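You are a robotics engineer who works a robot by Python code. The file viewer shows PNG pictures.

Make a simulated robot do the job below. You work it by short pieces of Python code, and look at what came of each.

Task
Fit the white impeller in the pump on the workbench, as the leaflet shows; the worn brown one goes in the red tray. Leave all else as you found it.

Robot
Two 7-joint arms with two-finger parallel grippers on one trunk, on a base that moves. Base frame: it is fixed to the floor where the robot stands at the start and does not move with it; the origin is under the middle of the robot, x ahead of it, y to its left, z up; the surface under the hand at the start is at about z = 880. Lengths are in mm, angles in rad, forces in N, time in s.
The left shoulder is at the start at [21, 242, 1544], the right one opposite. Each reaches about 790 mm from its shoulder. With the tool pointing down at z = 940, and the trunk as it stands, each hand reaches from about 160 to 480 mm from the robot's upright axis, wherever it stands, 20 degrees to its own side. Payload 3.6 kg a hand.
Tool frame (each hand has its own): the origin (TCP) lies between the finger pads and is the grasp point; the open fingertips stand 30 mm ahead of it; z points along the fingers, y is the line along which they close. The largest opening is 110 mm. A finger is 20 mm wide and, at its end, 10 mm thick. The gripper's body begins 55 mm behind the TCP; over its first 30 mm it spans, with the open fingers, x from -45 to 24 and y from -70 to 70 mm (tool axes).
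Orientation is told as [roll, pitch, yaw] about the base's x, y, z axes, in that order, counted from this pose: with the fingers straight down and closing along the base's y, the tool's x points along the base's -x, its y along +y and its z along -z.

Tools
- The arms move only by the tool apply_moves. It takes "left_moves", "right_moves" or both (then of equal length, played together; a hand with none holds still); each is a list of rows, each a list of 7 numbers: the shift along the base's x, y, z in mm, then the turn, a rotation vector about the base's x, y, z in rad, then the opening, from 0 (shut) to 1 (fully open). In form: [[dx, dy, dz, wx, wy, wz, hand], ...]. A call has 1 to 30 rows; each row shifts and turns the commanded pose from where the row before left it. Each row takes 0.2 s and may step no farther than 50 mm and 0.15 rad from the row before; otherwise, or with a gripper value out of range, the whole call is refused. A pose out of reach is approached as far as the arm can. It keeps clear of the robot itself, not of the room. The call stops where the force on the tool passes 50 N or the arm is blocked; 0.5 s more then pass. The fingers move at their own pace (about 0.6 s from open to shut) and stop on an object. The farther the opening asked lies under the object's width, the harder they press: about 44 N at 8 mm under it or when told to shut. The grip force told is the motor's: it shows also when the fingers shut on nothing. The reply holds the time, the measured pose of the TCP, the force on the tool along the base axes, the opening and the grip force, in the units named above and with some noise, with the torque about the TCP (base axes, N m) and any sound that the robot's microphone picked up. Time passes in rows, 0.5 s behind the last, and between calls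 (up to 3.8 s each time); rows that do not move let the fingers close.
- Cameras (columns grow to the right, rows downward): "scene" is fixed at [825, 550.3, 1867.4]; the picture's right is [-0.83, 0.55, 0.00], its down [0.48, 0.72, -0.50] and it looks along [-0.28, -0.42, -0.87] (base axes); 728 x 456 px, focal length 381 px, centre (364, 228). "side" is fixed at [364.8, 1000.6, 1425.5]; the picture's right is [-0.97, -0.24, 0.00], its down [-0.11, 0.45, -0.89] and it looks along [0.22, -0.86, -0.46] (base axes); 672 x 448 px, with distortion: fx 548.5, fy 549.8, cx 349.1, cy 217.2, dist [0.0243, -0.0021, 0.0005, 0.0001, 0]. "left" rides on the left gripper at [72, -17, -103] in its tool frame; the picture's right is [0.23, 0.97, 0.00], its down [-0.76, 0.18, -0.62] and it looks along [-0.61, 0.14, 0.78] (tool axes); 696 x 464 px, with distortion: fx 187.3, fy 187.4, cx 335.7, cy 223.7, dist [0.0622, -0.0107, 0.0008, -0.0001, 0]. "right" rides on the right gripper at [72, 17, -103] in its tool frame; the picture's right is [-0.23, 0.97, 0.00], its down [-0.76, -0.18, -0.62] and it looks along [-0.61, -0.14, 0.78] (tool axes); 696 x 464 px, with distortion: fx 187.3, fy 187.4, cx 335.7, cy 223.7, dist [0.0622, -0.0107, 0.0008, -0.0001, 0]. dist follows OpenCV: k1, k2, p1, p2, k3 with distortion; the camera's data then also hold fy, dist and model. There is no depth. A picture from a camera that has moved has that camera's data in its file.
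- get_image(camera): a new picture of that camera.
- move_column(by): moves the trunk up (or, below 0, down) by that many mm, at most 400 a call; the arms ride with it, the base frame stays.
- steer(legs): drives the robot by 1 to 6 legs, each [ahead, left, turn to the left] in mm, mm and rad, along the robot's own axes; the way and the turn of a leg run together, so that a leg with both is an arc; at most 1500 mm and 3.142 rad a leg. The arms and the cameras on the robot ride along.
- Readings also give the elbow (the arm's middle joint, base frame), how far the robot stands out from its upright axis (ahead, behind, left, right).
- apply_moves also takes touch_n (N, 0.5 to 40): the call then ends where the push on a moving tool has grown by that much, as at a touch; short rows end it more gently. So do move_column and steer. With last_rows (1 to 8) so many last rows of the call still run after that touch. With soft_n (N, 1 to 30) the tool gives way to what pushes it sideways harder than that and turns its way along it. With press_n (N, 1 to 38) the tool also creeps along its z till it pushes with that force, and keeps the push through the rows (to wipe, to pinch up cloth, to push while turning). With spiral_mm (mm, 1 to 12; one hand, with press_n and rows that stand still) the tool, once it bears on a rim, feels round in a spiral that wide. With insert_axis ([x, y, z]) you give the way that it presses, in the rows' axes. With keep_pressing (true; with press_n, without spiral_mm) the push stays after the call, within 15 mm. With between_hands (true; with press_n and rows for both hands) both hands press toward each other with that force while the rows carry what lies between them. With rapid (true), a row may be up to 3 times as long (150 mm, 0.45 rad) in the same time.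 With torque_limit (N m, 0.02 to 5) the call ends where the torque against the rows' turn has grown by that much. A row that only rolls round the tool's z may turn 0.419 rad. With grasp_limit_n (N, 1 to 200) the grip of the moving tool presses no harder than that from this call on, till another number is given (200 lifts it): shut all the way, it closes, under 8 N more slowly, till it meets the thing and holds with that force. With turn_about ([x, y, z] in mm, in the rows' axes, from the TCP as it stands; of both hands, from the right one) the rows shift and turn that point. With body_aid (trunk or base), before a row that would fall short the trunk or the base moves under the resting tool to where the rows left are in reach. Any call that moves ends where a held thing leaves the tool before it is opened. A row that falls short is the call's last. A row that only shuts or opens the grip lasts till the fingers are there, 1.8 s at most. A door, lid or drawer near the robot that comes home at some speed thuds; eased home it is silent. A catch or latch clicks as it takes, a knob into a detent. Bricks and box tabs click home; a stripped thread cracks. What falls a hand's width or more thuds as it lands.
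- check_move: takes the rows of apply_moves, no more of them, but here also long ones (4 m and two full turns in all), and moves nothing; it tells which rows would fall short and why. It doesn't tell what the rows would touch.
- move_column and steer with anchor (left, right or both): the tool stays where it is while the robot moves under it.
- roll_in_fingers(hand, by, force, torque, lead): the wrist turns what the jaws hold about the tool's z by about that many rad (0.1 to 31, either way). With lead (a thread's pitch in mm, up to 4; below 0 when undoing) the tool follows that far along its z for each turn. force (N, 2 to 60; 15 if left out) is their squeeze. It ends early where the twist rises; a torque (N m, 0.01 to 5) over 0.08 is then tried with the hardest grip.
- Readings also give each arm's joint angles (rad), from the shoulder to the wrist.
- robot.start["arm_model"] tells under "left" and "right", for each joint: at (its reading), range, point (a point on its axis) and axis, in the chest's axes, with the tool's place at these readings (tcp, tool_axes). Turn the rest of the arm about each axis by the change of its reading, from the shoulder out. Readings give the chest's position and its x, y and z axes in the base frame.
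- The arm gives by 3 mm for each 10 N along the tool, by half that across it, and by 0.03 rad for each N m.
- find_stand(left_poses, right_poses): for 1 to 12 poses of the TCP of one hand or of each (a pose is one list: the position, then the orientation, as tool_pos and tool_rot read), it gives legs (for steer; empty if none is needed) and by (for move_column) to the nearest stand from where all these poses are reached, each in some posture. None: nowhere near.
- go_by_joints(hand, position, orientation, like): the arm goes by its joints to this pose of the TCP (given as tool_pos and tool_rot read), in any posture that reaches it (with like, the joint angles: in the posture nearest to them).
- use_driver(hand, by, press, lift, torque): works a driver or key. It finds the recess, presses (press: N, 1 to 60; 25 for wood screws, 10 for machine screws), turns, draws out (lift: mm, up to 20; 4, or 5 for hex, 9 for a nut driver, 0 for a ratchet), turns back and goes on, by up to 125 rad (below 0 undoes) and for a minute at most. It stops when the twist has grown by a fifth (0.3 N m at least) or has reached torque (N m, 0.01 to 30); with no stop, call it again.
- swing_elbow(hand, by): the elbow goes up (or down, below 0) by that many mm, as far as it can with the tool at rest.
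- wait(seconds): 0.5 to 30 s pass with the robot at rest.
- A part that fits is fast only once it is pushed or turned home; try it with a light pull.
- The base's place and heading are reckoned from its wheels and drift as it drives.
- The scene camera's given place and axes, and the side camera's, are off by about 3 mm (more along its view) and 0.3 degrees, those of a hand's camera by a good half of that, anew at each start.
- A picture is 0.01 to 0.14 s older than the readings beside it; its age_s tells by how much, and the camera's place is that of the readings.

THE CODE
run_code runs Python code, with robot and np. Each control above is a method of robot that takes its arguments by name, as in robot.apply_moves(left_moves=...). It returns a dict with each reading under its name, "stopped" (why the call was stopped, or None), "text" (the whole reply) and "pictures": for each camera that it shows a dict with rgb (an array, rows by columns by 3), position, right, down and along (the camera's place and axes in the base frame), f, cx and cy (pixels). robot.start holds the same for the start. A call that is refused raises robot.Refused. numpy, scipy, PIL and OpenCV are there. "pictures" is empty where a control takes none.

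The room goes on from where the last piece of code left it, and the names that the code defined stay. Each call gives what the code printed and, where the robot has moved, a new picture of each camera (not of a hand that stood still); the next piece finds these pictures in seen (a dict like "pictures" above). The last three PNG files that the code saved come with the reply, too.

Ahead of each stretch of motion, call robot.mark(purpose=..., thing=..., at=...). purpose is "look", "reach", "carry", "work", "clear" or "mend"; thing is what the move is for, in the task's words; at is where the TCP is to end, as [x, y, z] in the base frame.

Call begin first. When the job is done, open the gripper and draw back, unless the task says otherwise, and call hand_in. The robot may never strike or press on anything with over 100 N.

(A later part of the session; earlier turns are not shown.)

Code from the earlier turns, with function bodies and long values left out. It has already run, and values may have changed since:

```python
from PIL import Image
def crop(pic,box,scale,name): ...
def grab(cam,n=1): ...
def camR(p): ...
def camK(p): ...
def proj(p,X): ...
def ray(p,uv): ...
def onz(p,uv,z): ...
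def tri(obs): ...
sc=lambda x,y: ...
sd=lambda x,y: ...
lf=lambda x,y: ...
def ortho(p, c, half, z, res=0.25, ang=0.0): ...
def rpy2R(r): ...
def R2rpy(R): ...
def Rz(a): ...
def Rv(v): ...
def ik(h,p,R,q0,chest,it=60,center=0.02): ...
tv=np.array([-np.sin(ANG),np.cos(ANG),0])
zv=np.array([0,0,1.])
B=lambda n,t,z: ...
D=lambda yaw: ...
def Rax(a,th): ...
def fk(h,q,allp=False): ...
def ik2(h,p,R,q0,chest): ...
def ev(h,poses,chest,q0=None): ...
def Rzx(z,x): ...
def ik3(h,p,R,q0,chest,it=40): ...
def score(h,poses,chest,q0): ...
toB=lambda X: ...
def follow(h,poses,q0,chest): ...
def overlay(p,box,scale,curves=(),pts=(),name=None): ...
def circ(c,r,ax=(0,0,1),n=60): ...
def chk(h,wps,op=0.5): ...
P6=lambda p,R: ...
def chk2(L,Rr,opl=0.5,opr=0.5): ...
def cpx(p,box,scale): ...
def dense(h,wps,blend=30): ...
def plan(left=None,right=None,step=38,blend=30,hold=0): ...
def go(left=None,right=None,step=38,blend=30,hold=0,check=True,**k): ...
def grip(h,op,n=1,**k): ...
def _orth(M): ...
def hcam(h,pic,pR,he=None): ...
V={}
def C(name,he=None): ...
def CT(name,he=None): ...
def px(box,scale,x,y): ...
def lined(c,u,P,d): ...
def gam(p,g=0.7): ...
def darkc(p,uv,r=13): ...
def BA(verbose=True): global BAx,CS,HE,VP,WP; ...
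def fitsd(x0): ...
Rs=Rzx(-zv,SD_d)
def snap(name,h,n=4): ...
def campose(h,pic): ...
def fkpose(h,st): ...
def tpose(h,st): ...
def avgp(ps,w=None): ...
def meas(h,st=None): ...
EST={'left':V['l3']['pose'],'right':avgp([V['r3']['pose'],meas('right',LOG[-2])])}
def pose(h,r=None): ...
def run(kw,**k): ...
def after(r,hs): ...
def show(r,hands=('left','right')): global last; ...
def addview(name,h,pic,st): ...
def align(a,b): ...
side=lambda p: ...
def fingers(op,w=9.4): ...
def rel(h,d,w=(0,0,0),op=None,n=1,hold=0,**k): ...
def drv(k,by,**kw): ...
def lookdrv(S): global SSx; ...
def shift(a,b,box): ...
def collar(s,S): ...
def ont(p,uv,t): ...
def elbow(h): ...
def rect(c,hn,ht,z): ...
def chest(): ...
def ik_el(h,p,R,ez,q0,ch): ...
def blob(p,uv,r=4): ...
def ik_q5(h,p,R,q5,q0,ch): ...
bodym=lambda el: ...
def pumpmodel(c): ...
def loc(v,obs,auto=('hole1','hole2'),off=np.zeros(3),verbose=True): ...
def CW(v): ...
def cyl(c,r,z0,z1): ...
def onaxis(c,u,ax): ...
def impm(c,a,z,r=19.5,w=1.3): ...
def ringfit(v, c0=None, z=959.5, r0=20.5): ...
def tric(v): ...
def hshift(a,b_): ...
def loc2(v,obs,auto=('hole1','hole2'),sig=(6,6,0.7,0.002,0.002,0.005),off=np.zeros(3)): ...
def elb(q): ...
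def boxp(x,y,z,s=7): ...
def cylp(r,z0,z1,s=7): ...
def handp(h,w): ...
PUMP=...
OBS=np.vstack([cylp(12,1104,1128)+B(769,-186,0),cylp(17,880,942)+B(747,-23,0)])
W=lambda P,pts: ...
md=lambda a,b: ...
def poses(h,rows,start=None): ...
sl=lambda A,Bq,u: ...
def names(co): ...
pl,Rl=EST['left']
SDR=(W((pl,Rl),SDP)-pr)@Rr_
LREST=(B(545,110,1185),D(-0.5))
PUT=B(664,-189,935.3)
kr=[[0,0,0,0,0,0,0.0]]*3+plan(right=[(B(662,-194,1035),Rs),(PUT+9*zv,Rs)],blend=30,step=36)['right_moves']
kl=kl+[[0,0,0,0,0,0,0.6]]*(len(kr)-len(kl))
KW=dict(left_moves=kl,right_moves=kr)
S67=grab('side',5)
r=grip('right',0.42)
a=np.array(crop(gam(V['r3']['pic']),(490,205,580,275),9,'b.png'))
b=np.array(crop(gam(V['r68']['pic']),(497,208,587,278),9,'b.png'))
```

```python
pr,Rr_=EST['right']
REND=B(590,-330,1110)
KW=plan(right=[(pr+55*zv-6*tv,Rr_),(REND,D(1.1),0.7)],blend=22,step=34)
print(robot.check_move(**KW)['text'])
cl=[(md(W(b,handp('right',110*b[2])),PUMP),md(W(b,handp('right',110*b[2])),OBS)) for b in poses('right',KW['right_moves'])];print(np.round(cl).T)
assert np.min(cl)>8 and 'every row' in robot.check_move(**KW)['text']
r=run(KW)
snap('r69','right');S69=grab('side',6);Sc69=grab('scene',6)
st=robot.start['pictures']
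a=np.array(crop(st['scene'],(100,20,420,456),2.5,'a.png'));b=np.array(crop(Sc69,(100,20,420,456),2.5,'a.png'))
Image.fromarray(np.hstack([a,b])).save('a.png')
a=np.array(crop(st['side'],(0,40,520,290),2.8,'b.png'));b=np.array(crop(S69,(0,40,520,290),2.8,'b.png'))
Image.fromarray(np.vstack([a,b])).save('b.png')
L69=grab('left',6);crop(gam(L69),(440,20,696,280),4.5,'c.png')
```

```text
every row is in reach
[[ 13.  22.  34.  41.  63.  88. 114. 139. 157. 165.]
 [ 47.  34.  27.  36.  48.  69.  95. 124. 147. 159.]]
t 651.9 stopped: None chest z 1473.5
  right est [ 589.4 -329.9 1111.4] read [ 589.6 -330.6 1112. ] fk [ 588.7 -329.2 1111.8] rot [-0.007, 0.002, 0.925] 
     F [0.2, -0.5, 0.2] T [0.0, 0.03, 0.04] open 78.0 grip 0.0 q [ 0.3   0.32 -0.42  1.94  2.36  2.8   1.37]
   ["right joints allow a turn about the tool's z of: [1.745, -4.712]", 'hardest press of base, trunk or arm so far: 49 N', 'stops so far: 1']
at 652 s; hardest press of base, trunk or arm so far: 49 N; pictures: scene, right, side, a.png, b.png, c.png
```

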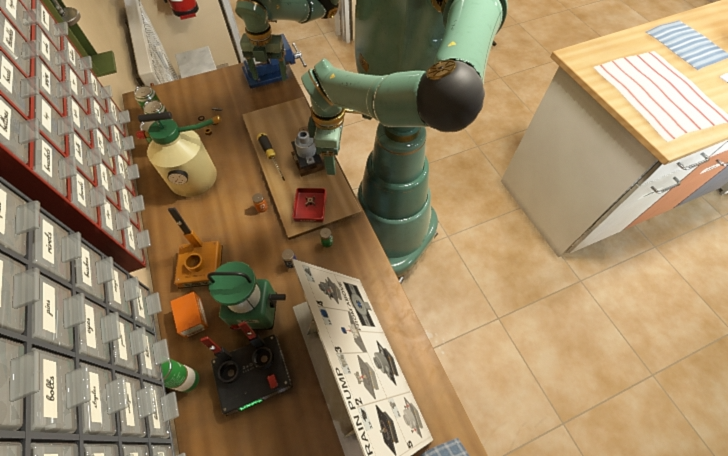

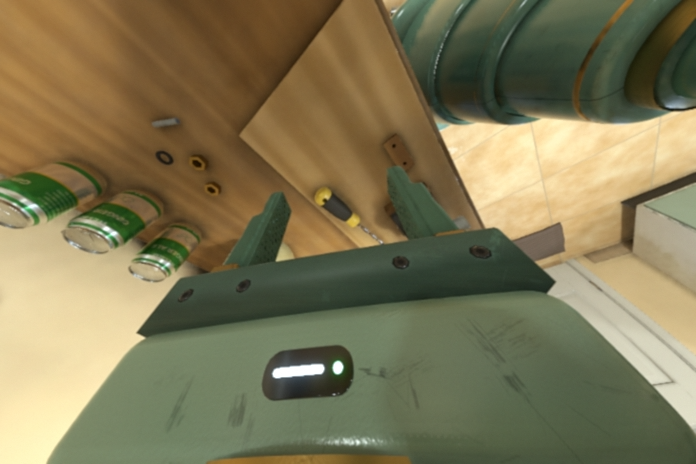

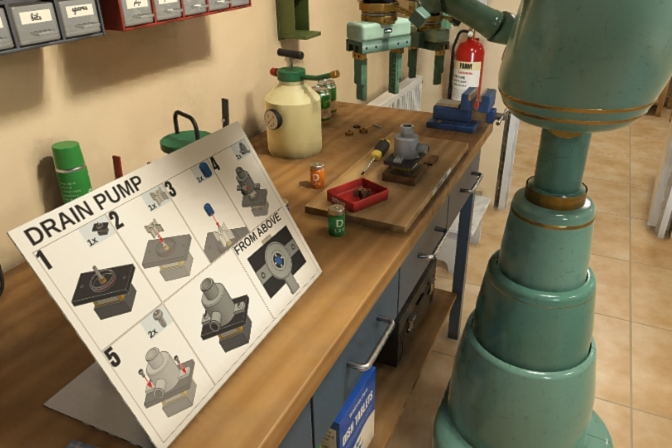

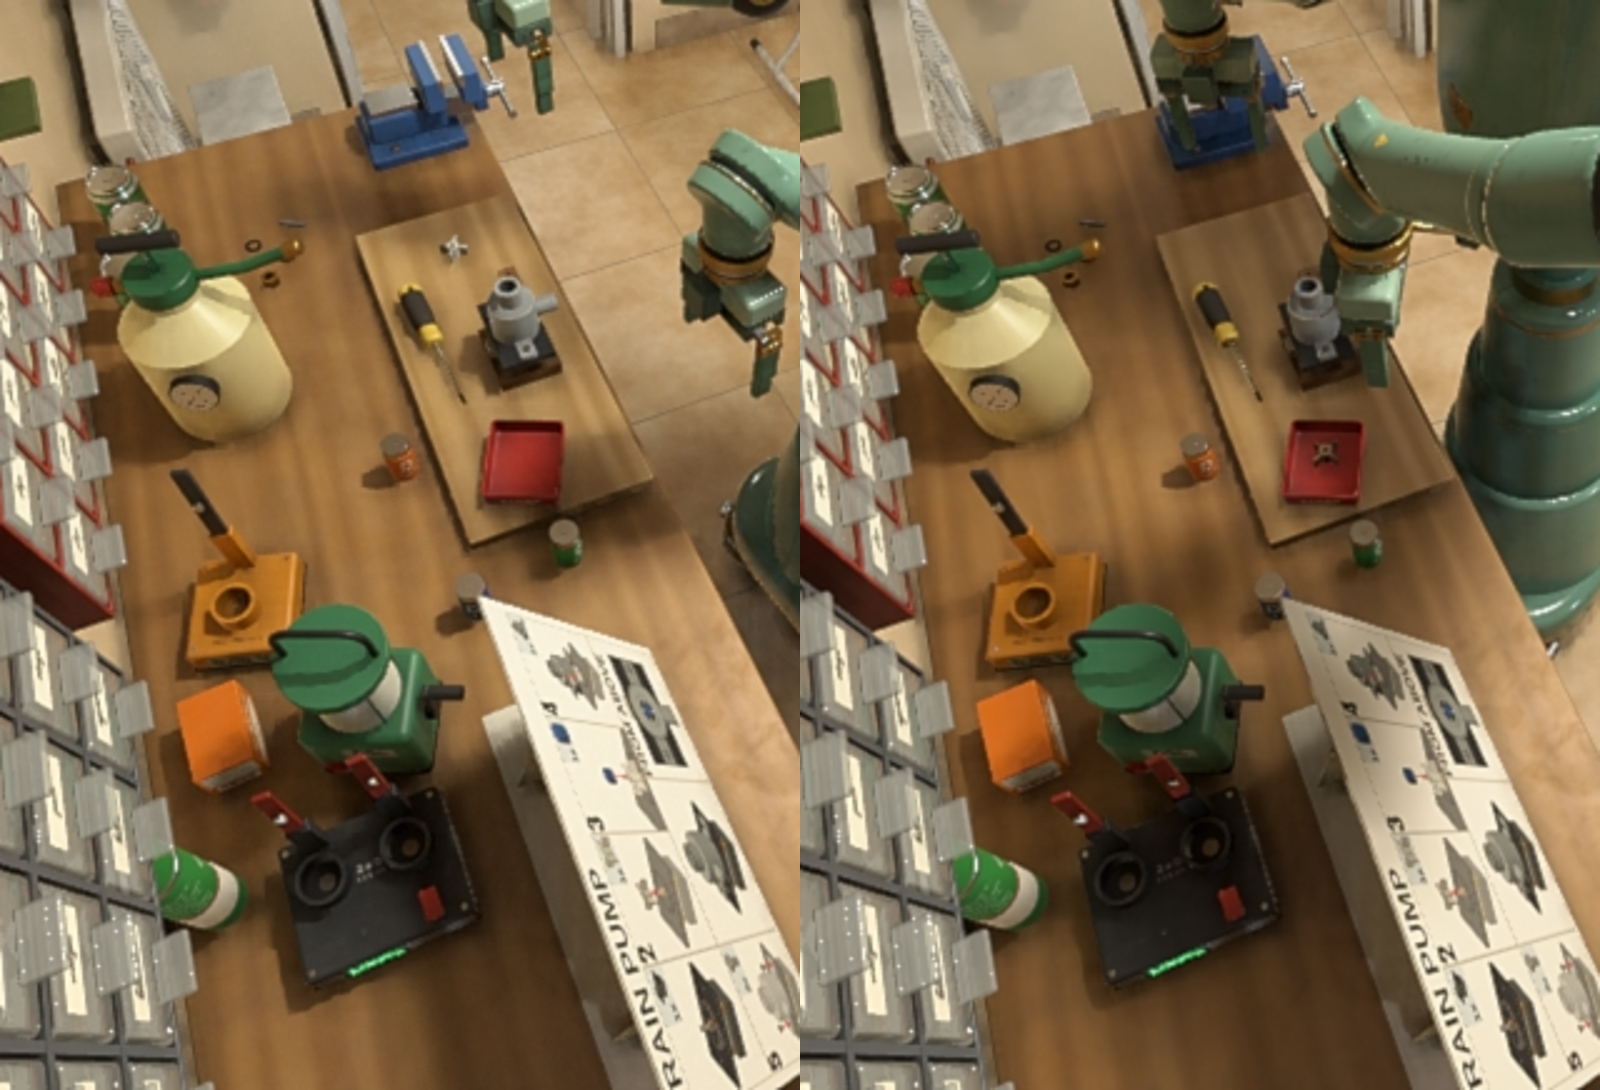

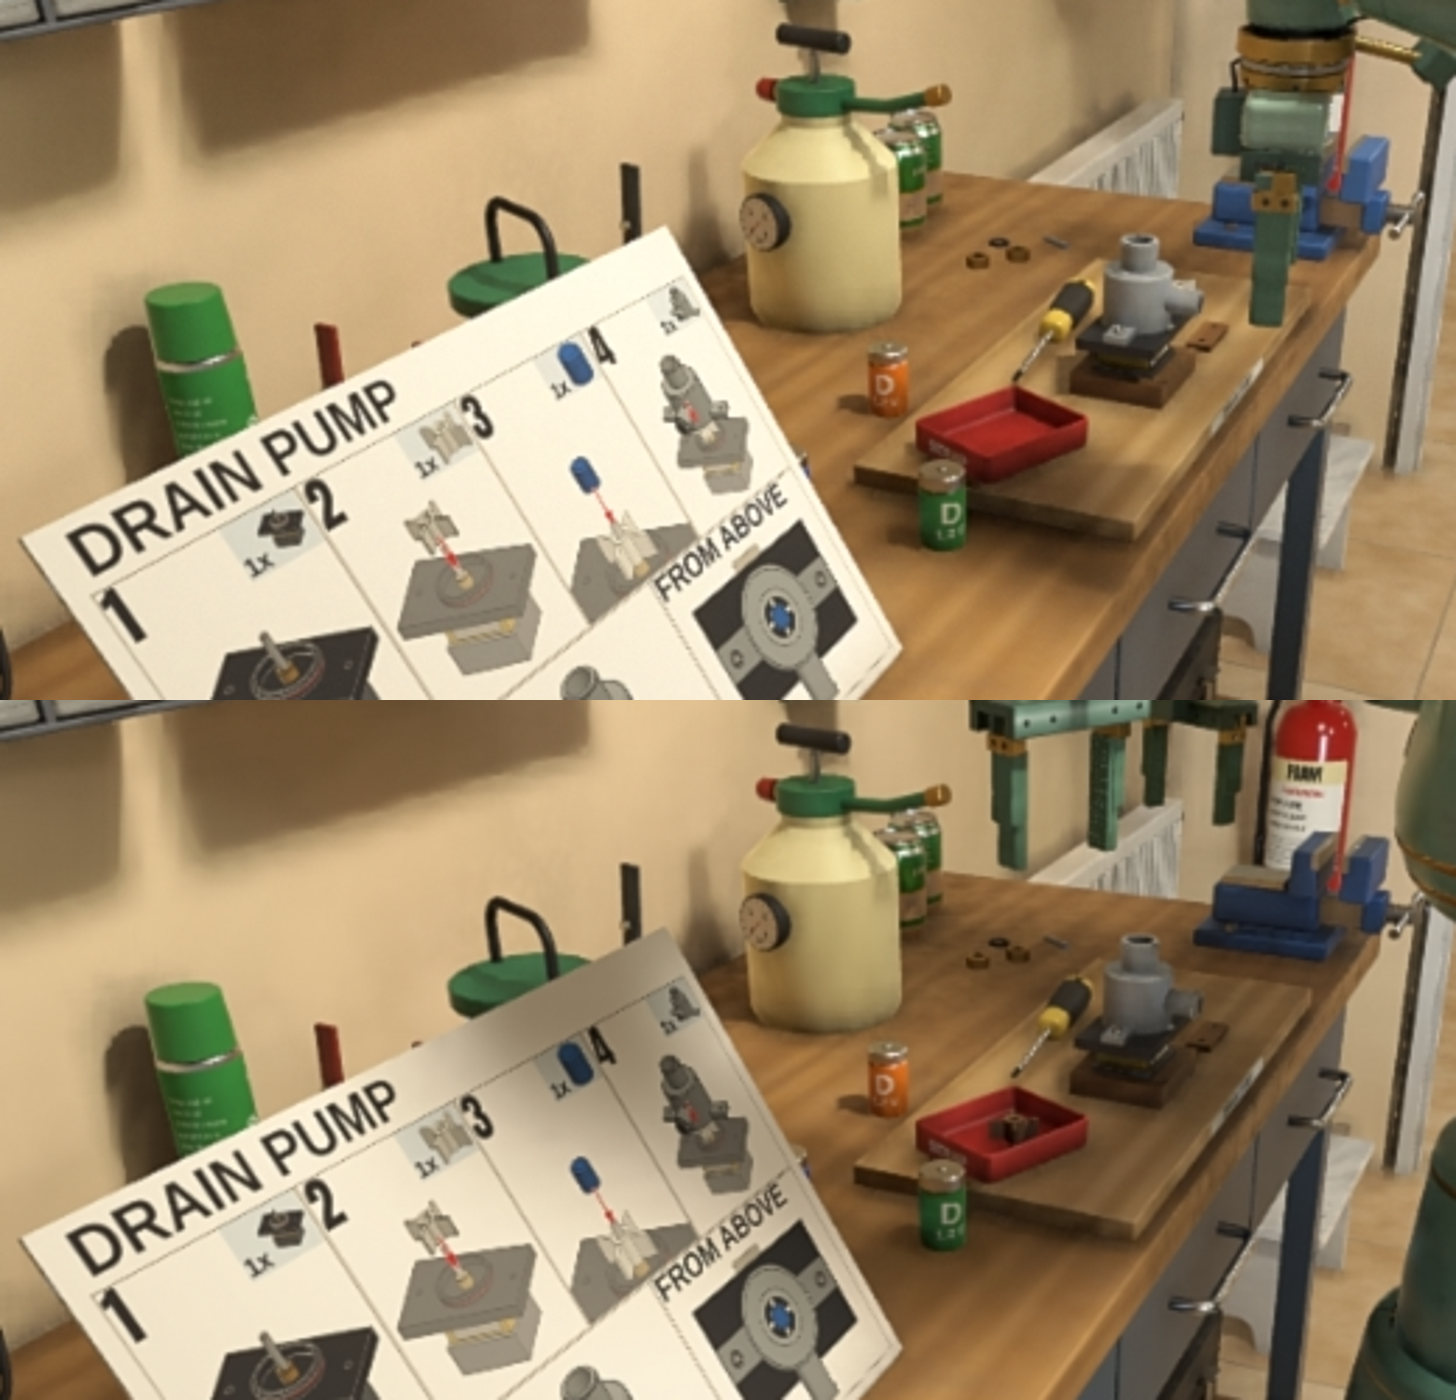

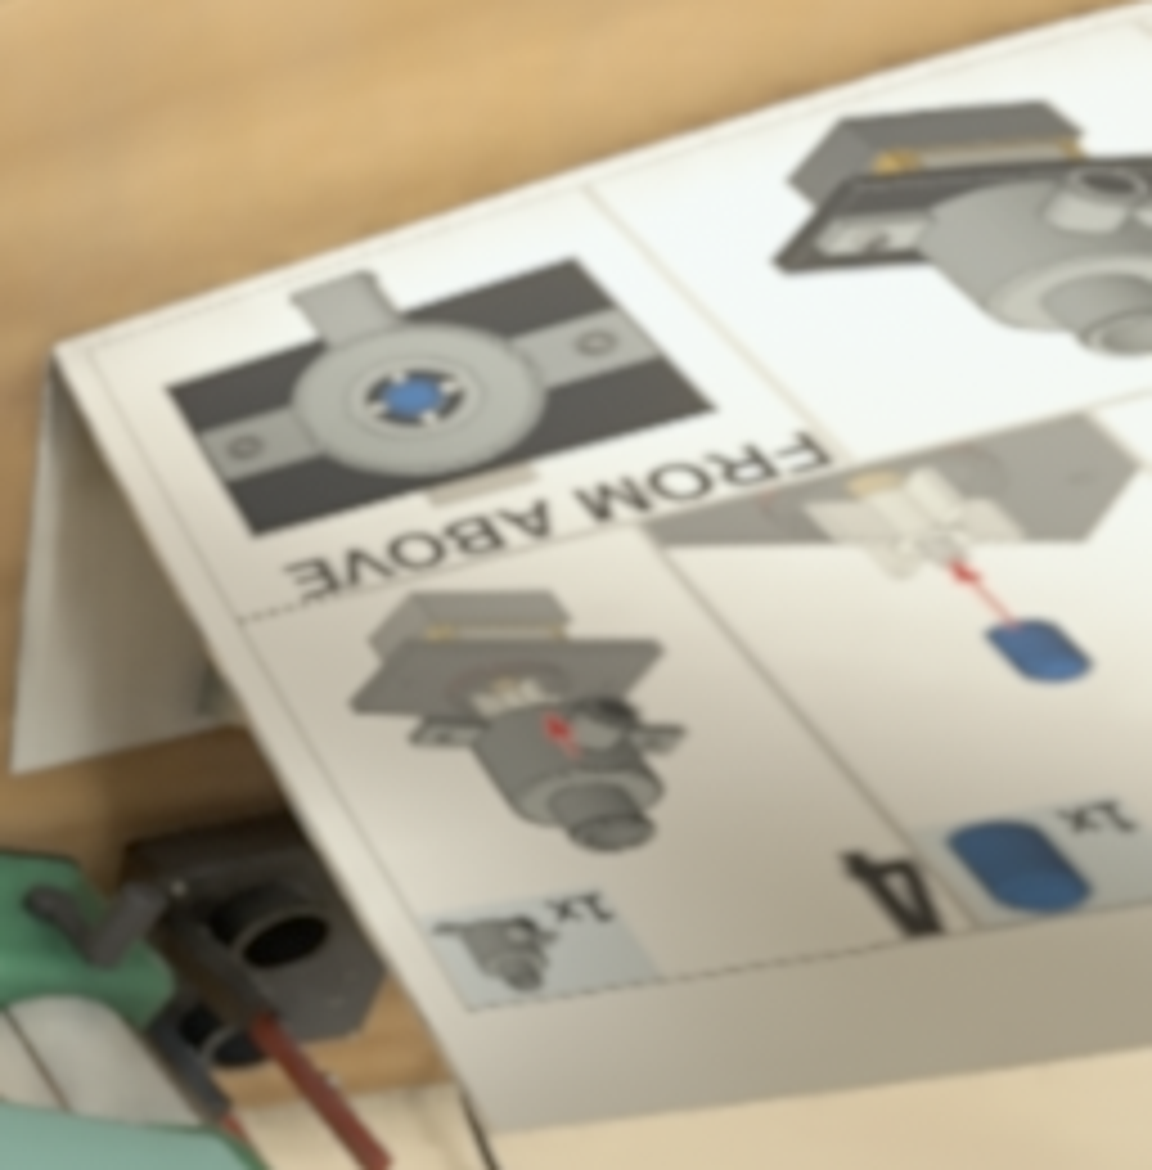

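Request:
hand_in()

```text
Handed in.
```

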